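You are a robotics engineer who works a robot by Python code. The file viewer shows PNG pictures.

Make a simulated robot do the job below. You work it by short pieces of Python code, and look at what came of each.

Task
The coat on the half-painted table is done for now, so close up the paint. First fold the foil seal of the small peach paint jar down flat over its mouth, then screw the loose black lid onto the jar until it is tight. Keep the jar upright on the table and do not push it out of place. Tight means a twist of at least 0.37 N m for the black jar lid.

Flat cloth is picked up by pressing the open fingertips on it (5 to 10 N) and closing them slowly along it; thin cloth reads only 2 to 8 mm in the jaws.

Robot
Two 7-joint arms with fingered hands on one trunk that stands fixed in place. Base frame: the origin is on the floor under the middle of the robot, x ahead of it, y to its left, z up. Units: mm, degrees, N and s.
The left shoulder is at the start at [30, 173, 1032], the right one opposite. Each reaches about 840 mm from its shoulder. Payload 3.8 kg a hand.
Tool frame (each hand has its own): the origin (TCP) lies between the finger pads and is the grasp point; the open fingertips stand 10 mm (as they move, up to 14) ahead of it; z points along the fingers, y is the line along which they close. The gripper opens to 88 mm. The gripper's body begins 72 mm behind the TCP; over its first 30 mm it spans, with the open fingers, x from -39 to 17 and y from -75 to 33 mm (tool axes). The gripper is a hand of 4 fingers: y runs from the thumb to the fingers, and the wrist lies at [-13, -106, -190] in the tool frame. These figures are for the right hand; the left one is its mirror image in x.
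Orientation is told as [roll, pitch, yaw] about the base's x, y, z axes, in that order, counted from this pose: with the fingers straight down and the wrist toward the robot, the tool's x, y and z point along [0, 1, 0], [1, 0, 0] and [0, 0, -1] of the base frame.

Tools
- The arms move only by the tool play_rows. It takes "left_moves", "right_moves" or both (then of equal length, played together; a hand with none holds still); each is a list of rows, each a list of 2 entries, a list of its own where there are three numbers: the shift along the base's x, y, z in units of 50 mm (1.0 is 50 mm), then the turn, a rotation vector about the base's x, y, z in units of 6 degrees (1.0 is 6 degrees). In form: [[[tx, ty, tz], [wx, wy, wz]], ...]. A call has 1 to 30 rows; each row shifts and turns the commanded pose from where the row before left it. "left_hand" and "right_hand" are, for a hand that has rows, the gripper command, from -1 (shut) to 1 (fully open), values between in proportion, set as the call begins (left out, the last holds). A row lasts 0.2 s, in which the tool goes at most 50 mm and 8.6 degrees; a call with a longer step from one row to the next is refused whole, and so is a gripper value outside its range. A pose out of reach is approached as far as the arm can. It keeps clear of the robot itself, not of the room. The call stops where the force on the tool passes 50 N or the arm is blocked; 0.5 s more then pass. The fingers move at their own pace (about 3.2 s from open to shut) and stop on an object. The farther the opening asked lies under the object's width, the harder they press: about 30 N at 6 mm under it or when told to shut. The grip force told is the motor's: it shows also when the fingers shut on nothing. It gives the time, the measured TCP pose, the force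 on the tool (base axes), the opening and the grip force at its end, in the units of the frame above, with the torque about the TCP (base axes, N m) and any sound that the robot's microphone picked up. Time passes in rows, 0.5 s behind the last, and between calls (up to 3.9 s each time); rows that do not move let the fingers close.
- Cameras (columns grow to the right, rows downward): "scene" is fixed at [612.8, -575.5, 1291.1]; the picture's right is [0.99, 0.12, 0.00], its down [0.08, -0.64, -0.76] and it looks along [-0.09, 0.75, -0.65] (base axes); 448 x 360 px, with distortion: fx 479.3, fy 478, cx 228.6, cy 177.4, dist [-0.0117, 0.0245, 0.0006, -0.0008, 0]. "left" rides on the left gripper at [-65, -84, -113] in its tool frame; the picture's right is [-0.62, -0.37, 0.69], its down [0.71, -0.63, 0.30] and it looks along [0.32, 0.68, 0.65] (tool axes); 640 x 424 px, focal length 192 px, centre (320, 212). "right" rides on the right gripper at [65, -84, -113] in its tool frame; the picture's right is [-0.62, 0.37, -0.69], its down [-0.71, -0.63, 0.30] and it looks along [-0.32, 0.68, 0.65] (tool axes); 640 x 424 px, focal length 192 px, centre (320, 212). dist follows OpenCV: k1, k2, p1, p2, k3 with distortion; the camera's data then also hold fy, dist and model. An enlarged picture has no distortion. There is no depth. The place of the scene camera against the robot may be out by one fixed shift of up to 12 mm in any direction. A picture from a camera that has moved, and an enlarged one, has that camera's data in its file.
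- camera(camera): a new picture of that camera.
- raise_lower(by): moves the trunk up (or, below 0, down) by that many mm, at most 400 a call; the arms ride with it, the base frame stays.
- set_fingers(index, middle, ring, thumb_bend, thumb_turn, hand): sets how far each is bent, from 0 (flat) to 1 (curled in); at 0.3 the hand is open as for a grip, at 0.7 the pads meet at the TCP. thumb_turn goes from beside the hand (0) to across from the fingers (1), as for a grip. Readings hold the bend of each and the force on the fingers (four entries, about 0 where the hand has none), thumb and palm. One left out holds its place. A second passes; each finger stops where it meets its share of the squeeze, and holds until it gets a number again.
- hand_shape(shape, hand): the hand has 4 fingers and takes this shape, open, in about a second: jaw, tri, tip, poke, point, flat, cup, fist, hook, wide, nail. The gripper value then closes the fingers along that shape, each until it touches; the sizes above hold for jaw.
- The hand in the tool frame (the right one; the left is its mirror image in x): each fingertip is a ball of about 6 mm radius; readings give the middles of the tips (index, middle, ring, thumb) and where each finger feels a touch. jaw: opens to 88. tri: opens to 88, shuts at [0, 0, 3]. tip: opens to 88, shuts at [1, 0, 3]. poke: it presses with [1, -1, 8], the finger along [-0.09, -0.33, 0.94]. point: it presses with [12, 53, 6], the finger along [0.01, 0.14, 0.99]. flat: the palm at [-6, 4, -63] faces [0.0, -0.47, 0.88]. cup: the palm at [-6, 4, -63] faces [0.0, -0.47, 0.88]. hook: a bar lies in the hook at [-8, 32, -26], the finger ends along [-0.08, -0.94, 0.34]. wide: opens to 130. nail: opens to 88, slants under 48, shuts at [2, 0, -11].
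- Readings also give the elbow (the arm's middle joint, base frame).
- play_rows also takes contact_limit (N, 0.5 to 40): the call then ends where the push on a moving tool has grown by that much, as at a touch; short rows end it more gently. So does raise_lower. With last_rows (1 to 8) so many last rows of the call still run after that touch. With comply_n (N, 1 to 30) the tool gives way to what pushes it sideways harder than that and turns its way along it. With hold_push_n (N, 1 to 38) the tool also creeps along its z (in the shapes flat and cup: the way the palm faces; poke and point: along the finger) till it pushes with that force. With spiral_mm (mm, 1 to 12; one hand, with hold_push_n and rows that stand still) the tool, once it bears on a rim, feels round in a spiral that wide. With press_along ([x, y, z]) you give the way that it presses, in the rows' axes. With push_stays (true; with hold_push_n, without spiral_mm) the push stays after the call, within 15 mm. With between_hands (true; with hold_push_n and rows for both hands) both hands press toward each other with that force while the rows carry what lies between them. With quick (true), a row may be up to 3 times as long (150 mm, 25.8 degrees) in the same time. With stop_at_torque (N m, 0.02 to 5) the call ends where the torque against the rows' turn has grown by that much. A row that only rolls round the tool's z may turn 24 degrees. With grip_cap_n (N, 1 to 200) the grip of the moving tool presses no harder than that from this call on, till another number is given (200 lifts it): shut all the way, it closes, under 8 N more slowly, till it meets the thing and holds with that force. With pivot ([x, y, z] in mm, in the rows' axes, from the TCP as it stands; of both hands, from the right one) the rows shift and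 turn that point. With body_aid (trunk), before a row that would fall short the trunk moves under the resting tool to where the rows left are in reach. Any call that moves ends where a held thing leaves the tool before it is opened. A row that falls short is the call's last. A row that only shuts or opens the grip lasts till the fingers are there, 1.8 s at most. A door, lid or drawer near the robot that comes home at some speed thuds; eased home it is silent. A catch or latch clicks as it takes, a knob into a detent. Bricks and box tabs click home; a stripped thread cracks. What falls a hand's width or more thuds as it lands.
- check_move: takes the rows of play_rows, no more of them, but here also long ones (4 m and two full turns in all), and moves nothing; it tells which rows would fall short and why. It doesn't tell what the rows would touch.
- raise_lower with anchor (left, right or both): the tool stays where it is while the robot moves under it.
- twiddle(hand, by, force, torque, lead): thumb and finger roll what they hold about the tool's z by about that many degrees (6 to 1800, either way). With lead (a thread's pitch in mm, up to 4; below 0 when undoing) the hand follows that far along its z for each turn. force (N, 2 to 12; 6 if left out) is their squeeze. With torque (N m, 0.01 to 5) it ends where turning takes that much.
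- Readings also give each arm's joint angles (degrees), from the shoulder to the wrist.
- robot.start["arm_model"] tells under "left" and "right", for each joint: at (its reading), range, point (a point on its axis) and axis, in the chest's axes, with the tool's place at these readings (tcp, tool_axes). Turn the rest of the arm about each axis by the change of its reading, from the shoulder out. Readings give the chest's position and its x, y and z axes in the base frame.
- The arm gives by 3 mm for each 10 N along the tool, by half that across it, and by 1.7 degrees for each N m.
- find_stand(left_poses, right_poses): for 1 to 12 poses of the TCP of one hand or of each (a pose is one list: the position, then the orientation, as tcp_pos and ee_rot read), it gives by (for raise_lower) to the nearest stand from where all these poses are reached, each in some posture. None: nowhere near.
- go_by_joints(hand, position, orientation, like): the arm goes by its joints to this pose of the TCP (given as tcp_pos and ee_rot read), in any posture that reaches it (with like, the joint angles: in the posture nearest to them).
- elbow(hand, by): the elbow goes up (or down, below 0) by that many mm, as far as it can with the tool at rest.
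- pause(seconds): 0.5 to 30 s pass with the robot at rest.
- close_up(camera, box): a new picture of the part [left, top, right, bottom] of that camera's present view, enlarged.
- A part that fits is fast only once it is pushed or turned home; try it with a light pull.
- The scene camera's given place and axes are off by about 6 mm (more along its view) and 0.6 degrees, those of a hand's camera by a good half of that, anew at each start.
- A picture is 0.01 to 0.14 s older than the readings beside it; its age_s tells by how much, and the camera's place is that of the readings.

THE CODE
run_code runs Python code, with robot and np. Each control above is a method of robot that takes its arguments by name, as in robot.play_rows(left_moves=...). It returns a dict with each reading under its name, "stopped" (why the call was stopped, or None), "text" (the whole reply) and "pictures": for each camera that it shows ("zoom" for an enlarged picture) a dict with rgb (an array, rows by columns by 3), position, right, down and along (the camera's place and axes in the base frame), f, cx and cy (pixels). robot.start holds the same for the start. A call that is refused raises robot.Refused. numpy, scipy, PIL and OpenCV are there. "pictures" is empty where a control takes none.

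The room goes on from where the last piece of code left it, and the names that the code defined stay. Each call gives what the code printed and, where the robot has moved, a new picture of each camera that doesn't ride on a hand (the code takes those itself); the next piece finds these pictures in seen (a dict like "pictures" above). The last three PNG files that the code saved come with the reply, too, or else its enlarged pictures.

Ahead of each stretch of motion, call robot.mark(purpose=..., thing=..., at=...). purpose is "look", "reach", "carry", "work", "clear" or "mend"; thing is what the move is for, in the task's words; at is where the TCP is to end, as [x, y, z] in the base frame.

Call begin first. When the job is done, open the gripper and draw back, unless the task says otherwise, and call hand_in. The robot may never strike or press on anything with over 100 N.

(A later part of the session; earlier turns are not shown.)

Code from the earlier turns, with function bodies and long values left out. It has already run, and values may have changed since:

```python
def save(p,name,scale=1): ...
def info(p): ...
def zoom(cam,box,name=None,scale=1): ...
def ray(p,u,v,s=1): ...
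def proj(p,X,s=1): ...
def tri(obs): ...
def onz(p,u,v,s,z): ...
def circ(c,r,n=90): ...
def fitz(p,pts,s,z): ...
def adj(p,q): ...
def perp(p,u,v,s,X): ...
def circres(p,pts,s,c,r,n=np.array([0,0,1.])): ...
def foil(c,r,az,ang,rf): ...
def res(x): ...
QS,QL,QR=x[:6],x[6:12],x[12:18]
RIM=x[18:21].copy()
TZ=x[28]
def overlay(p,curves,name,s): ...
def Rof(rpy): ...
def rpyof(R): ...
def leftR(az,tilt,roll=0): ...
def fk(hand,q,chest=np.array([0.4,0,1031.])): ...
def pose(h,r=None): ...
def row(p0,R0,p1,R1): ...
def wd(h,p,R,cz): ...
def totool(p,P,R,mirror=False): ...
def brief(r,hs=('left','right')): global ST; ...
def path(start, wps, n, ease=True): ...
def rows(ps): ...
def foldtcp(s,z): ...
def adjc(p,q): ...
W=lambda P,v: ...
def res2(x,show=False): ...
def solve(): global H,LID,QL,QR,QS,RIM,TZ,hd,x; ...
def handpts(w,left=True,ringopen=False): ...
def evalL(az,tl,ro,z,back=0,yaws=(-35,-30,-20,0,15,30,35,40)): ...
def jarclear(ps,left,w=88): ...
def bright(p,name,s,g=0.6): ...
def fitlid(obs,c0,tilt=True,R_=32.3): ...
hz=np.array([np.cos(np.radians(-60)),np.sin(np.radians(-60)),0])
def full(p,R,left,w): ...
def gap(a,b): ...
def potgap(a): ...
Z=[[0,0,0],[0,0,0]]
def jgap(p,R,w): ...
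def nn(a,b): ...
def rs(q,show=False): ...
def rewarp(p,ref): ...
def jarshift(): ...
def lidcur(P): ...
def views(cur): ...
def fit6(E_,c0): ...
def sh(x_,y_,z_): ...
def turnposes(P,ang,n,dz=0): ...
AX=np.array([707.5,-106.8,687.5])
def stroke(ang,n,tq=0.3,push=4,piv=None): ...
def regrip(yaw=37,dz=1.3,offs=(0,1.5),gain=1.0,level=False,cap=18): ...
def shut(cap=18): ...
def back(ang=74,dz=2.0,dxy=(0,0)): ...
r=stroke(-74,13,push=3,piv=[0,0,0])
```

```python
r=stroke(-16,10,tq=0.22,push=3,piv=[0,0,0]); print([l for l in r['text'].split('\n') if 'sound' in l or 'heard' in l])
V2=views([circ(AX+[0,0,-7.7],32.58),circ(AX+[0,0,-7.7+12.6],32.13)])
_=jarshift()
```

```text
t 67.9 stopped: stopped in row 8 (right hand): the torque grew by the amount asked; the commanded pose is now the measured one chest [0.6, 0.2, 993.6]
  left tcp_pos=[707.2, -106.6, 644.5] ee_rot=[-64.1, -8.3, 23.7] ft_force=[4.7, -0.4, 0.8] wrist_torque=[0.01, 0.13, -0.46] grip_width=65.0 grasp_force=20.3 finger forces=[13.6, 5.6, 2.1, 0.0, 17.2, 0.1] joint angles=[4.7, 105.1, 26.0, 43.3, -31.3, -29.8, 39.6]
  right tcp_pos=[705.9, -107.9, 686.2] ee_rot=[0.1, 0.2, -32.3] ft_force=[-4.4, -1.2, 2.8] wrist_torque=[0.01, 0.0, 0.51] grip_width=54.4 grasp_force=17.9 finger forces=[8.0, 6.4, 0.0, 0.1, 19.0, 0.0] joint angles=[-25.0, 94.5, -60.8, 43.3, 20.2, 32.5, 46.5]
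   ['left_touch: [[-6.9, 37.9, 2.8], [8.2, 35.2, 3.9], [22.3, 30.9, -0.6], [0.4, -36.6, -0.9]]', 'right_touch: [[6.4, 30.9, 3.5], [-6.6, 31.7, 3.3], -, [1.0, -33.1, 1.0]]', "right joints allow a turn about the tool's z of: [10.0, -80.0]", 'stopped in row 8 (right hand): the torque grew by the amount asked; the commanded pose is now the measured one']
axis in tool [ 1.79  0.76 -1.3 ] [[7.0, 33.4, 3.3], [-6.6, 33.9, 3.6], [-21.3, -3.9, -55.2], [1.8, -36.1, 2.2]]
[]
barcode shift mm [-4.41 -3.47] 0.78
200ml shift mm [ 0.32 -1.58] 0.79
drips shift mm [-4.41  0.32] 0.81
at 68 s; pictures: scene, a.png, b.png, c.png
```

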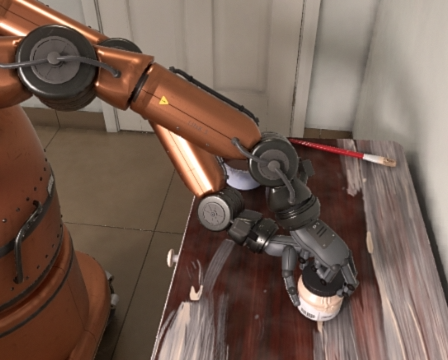

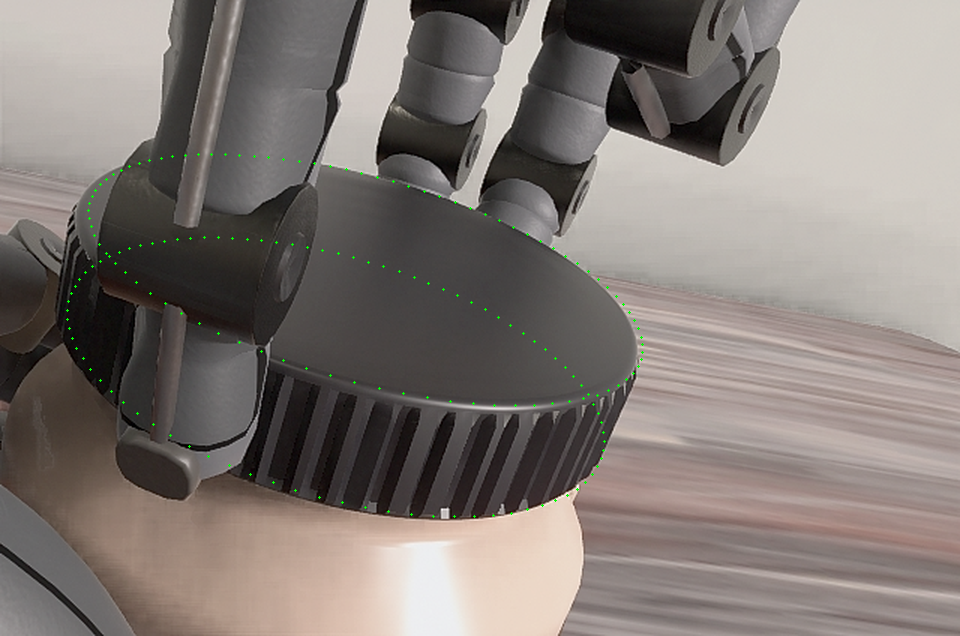

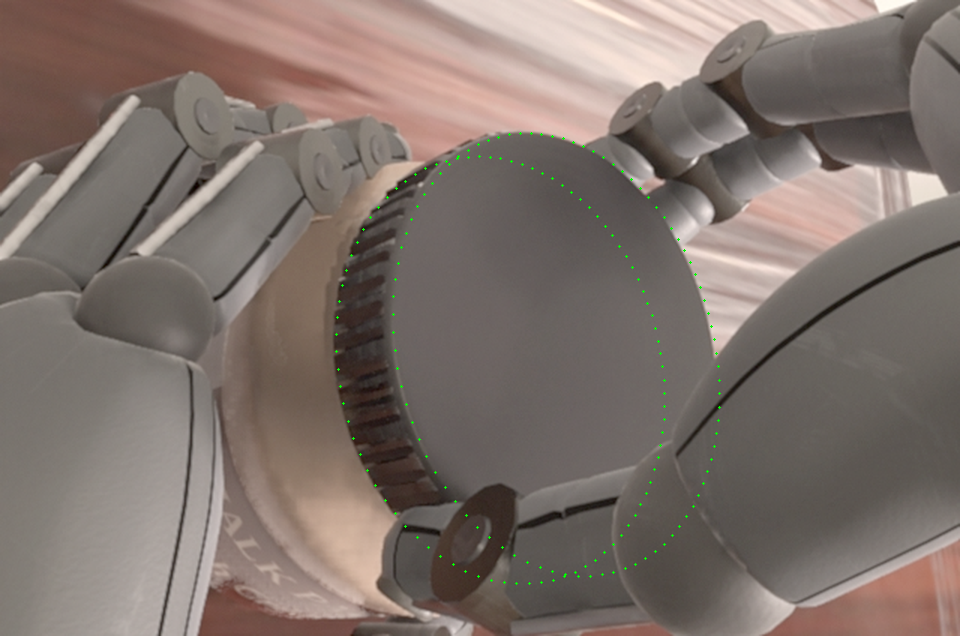

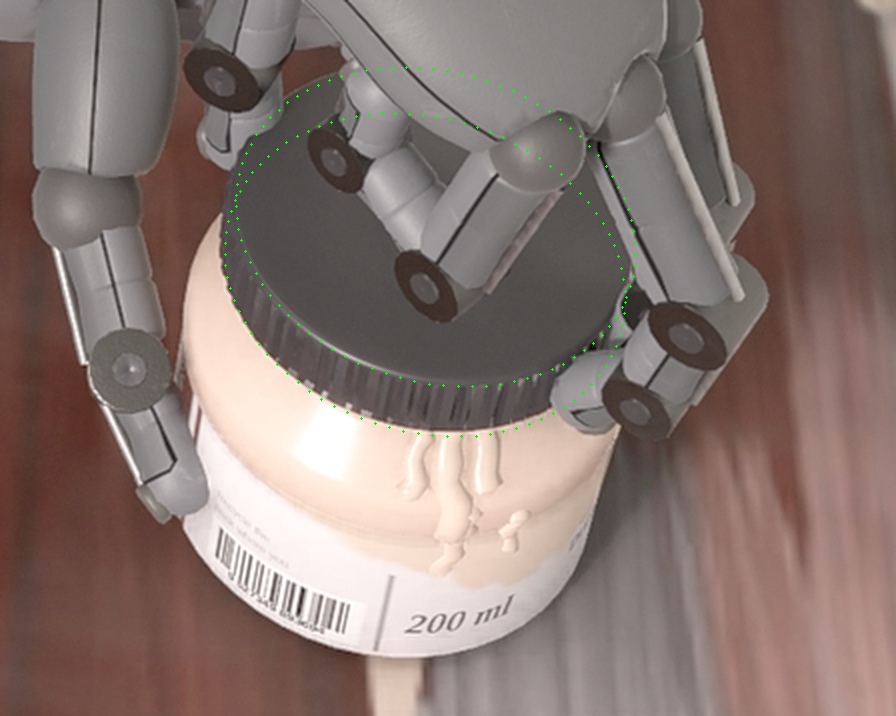

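```python
p,R=pose('right'); UP=p+[-25,-45,105]
robot.mark(purpose='clear',thing='black jar lid',at=list(map(float,UP)))
ps=path((p,R),[(0.4,p+[0,0,32],R),(1,UP,Rof([0,0,-15]))],7)
print([round(gap(full(*pose('left'),True,69),full(*a,False,76))) for a in ps]); print(robot.check_move(right_moves=rows(ps))['text'])
r=brief(robot.play_rows(right_moves=[Z]+rows(ps),right_hand=0.72))
_=jarshift()
V3=views([circ(AX+[0,0,-7.7],32.58),circ(AX+[0,0,-7.7+12.6],32.13),circ([*RIM[:2],TZ+2],36)])
```

```text
[0, 4, 12, 25, 44, 59, 63, 72]
every row is in reach
right fingertips at the last pose, as now bent (base frame): [[717.0, -154.0, 788.0], [713.0, -168.0, 788.0], [672.0, -171.0, 846.0], [648.0, -141.0, 789.0]]
t 71.0 stopped: None chest [0.8, 0.3, 993.5]
  left tcp_pos=[707.4, -106.8, 644.4] ee_rot=[-64.2, -8.6, 24.5] ft_force=[0.5, -1.6, 2.2] wrist_torque=[0.02, 0.01, 0.03] grip_width=66.7 grasp_force=19.4 finger forces=[11.9, 5.5, 1.3, 0.1, 18.7, 0.0] joint angles=[4.5, 105.3, 26.0, 43.4, -29.7, -30.8, 38.4]
  right tcp_pos=[683.2, -152.8, 792.7] ee_rot=[0.2, 0.0, -15.7] ft_force=[1.0, -0.7, 0.1] wrist_torque=[0.0, 0.01, -0.04] grip_width=76.4 grasp_force=0.1 finger forces=[0.0, 0.0, 0.1, 0.0, 0.0, 0.0] joint angles=[-25.9, 66.8, -43.9, 70.6, 14.6, 17.7, 13.5]
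   ['left_touch: [[-6.1, 37.3, 0.6], [8.0, 33.8, 3.5], [21.5, 31.0, 1.1], [0.3, -36.7, 0.0]]', "right joints allow a turn about the tool's z of: [50.0, -80.0]"]
barcode shift mm [-3.15 -1.89] 0.86
200ml shift mm [ 0.   -0.63] 0.83
drips shift mm [-3.15  0.95] 0.81
at 71 s; pictures: scene, a.png, b.png, c.png
```

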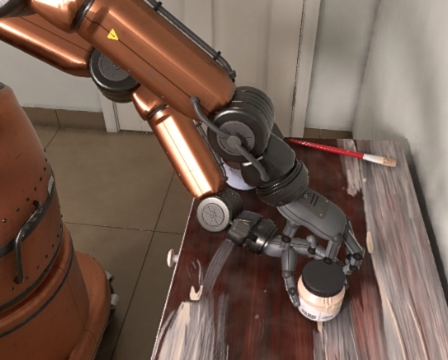

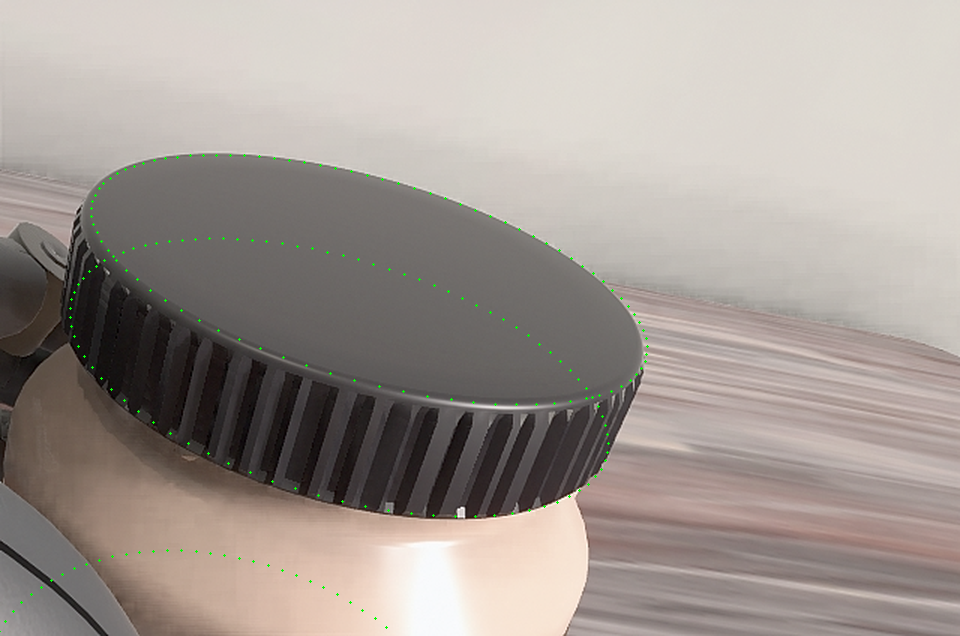

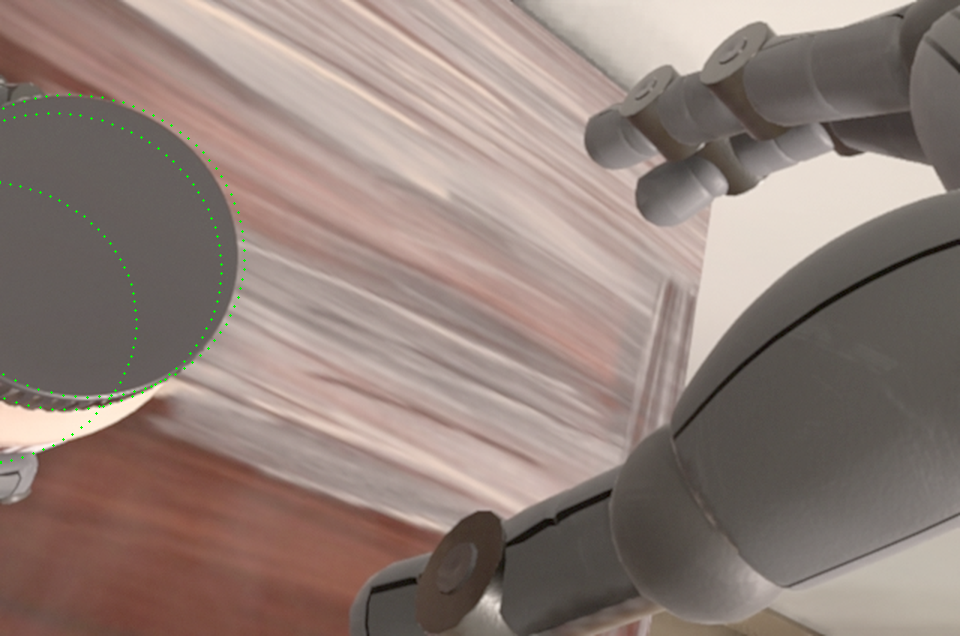

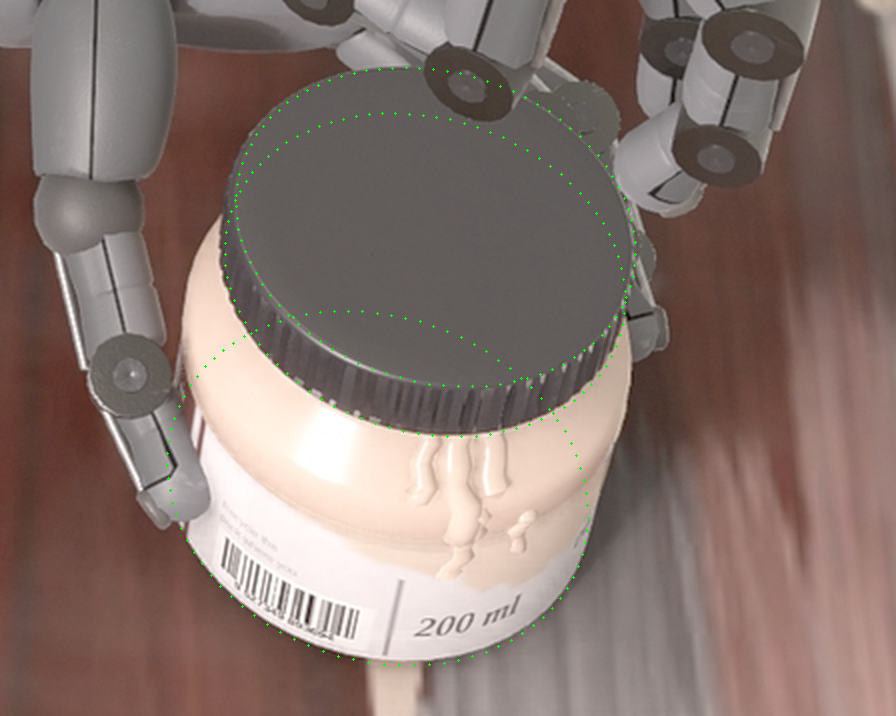

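```python
p,R=pose('left'); ENDL=p-hz*95+[-15,0,135]; pr_,Rr_=pose('right'); ENDR=np.array([590,-235,850.])
psl=path((p,R),[(0.22,p-hz*18+[0,0,4],R),(0.48,p-hz*50+[0,0,22],R),(1,ENDL,R)],11)
psr=path((pr_,Rr_),[(1,ENDR,Rof([0,0,0]))],11)
print(jarclear(psl,True),[round(potgap(full(*a,True,88))) for a in psl],[round(gap(full(*a,True,88),full(*b,False,88))) for a,b in zip(psl,psr)])
c=robot.check_move(left_moves=rows(psl),right_moves=rows(psr))['text']; print(c); assert c.startswith('every')
robot.mark(purpose='clear',thing='small peach paint jar',at=list(map(float,ENDL)))
r=brief(robot.play_rows(left_moves=[Z],left_hand=1),['left'])
assert r['left_grip_width']>83
r=brief(robot.play_rows(left_moves=rows(psl),right_moves=rows(psr),left_hand=1,right_hand=1))
F=jarshift(); overlay(adjc(F,QS),[circ(AX+[0,0,-7.7+12.6],32.13),circ([*RIM[:2],TZ+2],36),circ([*RIM[:2],TZ+44],36.5)],'a.png',2)
bright(robot.camera(camera='left')['pictures']['left'],'b.png',1.5,0.8)
```

```text
[-3, -1, 1, 4, 10, 19, 32, 43, 60, 77, 95, 109] [72, 69, 65, 59, 50, 43, 41, 47, 59, 76, 92, 105] [69, 74, 82, 94, 110, 128, 145, 149, 148, 147, 147, 148]
every row is in reach
left fingertips at the last pose, as now bent (base frame): [[682.0, -12.0, 788.0], [679.0, -6.0, 776.0], [674.0, 2.0, 764.0], [609.0, -41.0, 773.0]]
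right fingertips at the last pose, as now bent (base frame): [[633.0, -227.0, 846.0], [633.0, -242.0, 846.0], [583.0, -255.0, 895.0], [545.0, -234.0, 845.0]]
t 72.2 stopped: None chest [0.9, 0.2, 993.5]
  left tcp_pos=[705.4, -105.0, 643.9] ee_rot=[-64.2, -8.6, 24.5] ft_force=[0.1, 0.1, 0.1] wrist_torque=[0.0, 0.03, -0.04] grip_width=82.4 grasp_force=0.1 finger forces=[0.1, 0.0, 0.0, 0.0, 0.0, 0.0] joint angles=[4.5, 105.3, 25.9, 43.4, -29.9, -30.8, 38.5]
   ['left_mean force: [0.53, 0.15, 0.85]', 'right_mean force: [-0.25, -0.26, 0.06]', "left joints allow a turn about the tool's z of: [20.0, -40.0]"]
Traceback (most recent call last):
  File "code48", line 9, in <module>
    assert r['left_grip_width']>83
           ^^^^^^^^^^^^^^^^^^^^^^^
AssertionError
at 72 s; pictures: scene
```

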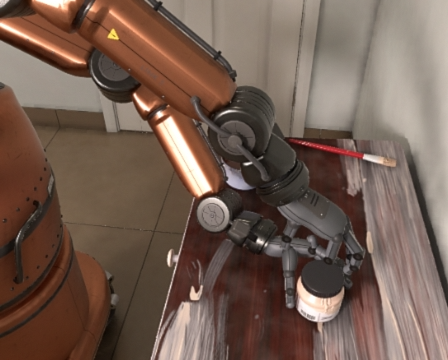

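```python
print(r['left_fingertips'])
r=brief(robot.play_rows(left_moves=rows(psl),right_moves=rows(psr),left_hand=1,right_hand=1))
F=jarshift(); overlay(adjc(F,QS),[circ(AX+[0,0,-7.7+12.6],32.13),circ([*RIM[:2],TZ+2],36),circ([*RIM[:2],TZ+44],36.5)],'a.png',2)
bright(robot.camera(camera='left')['pictures']['left'],'b.png',1.5,0.8)
SF=robot.camera(camera='scene')['pictures']['scene']; save(SF,'c.png',2.5)
```

```text
[[-5.0, 48.8, 2.0], [9.0, 49.9, 3.3], [22.9, 50.5, -0.2], [-1.5, -49.9, 1.6]]
t 74.7 stopped: None chest [0.7, 0.2, 993.6]
  left tcp_pos=[644.3, -25.9, 778.8] ee_rot=[-64.2, -8.6, 24.5] ft_force=[-0.6, -0.1, -1.0] wrist_torque=[-0.03, -0.01, -0.02] grip_width=79.5 grasp_force=0.1 finger forces=[0.0, 0.0, 0.0, 0.1, 0.0, 0.0] joint angles=[15.5, 71.1, 25.1, 94.8, -16.4, -45.1, 27.6]
  right tcp_pos=[588.0, -234.3, 847.9] ee_rot=[-0.2, -0.2, -0.1] ft_force=[-0.4, 0.1, 0.7] wrist_torque=[0.0, -0.01, -0.02] grip_width=83.2 grasp_force=0.0 finger forces=[0.0, 0.0, 0.1, 0.1, 0.0, 0.0] joint angles=[-10.5, 36.9, -23.7, 98.5, 2.5, 7.3, -12.9]
   ["left joints allow a turn about the tool's z of: [120.0, -50.0]", "right joints allow a turn about the tool's z of: [130.0, -100.0]"]
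barcode shift mm [-4.1  -0.95] 0.85
200ml shift mm [-1.26  0.63] 0.82
drips shift mm [-4.1   1.89] 0.82
at 76 s; pictures: scene, a.png, b.png, c.png
```

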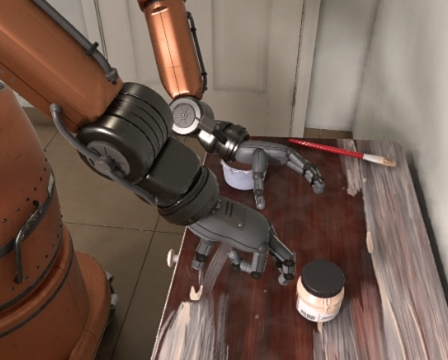

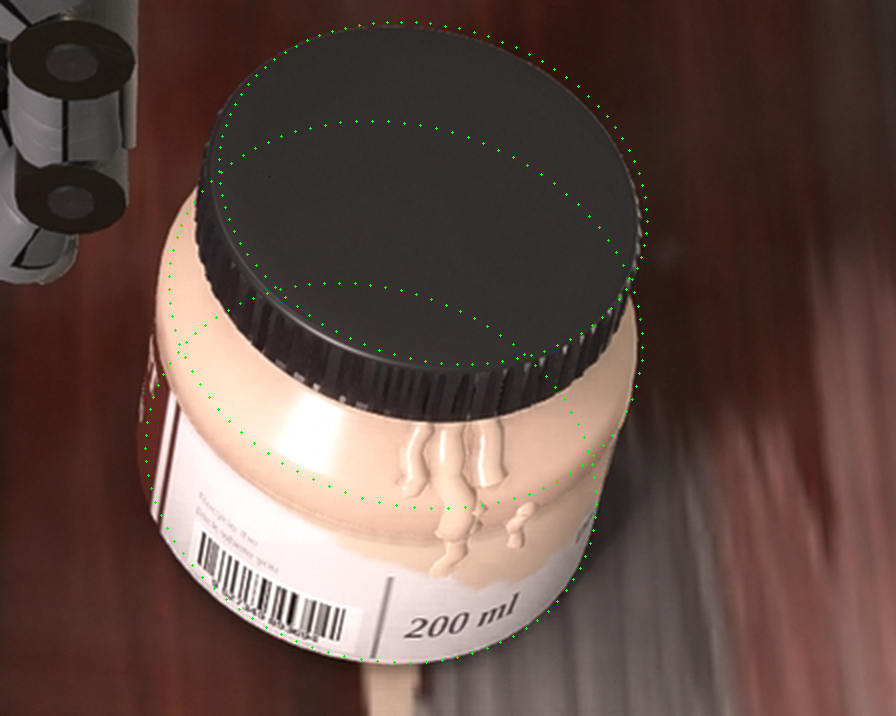

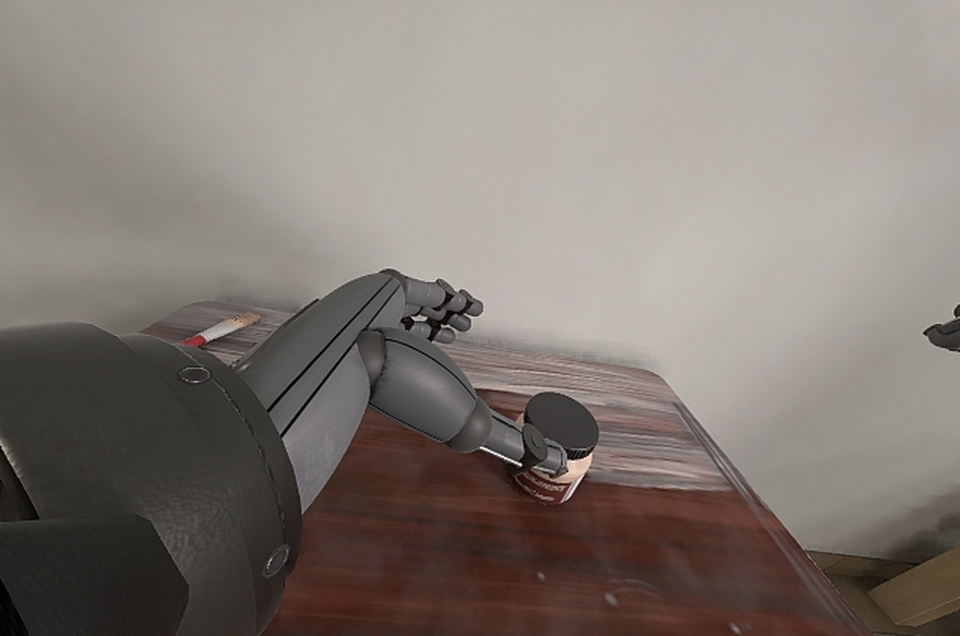

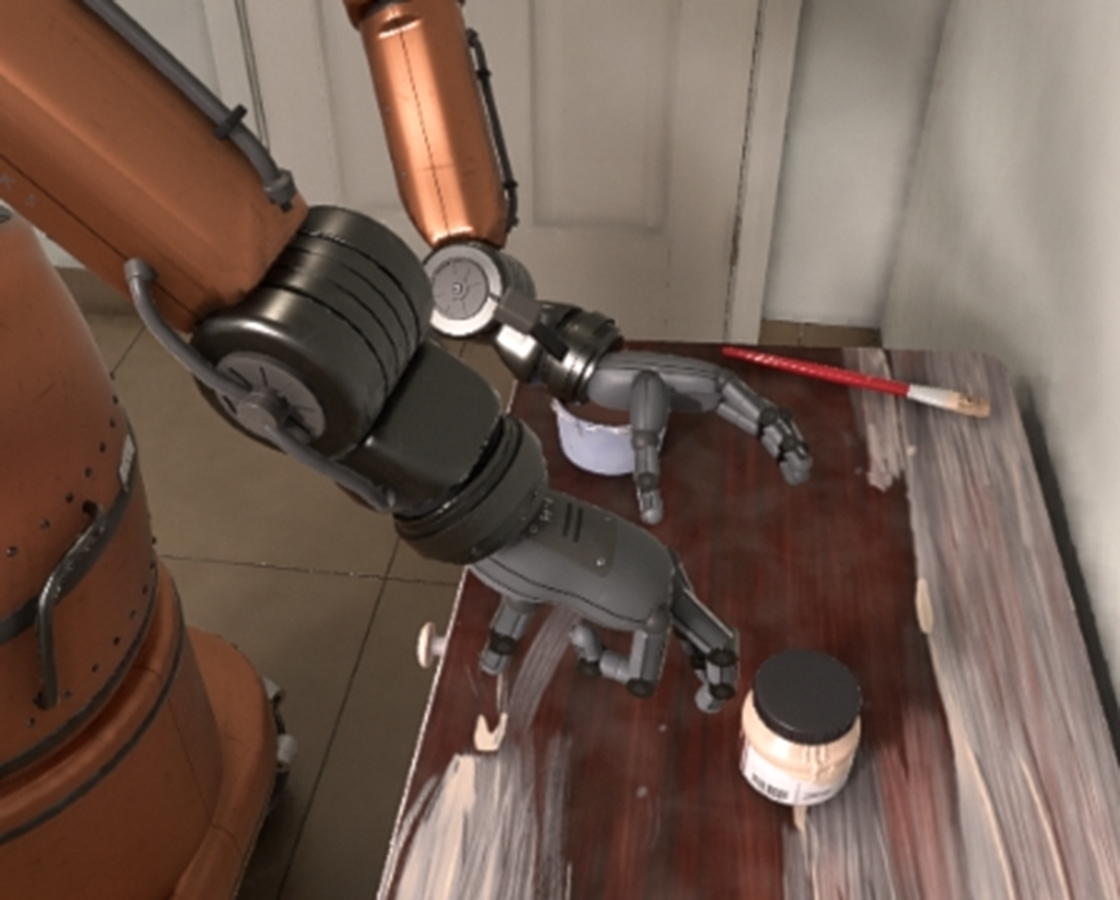

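Request:
hand_in()

```text
Handed in.
```

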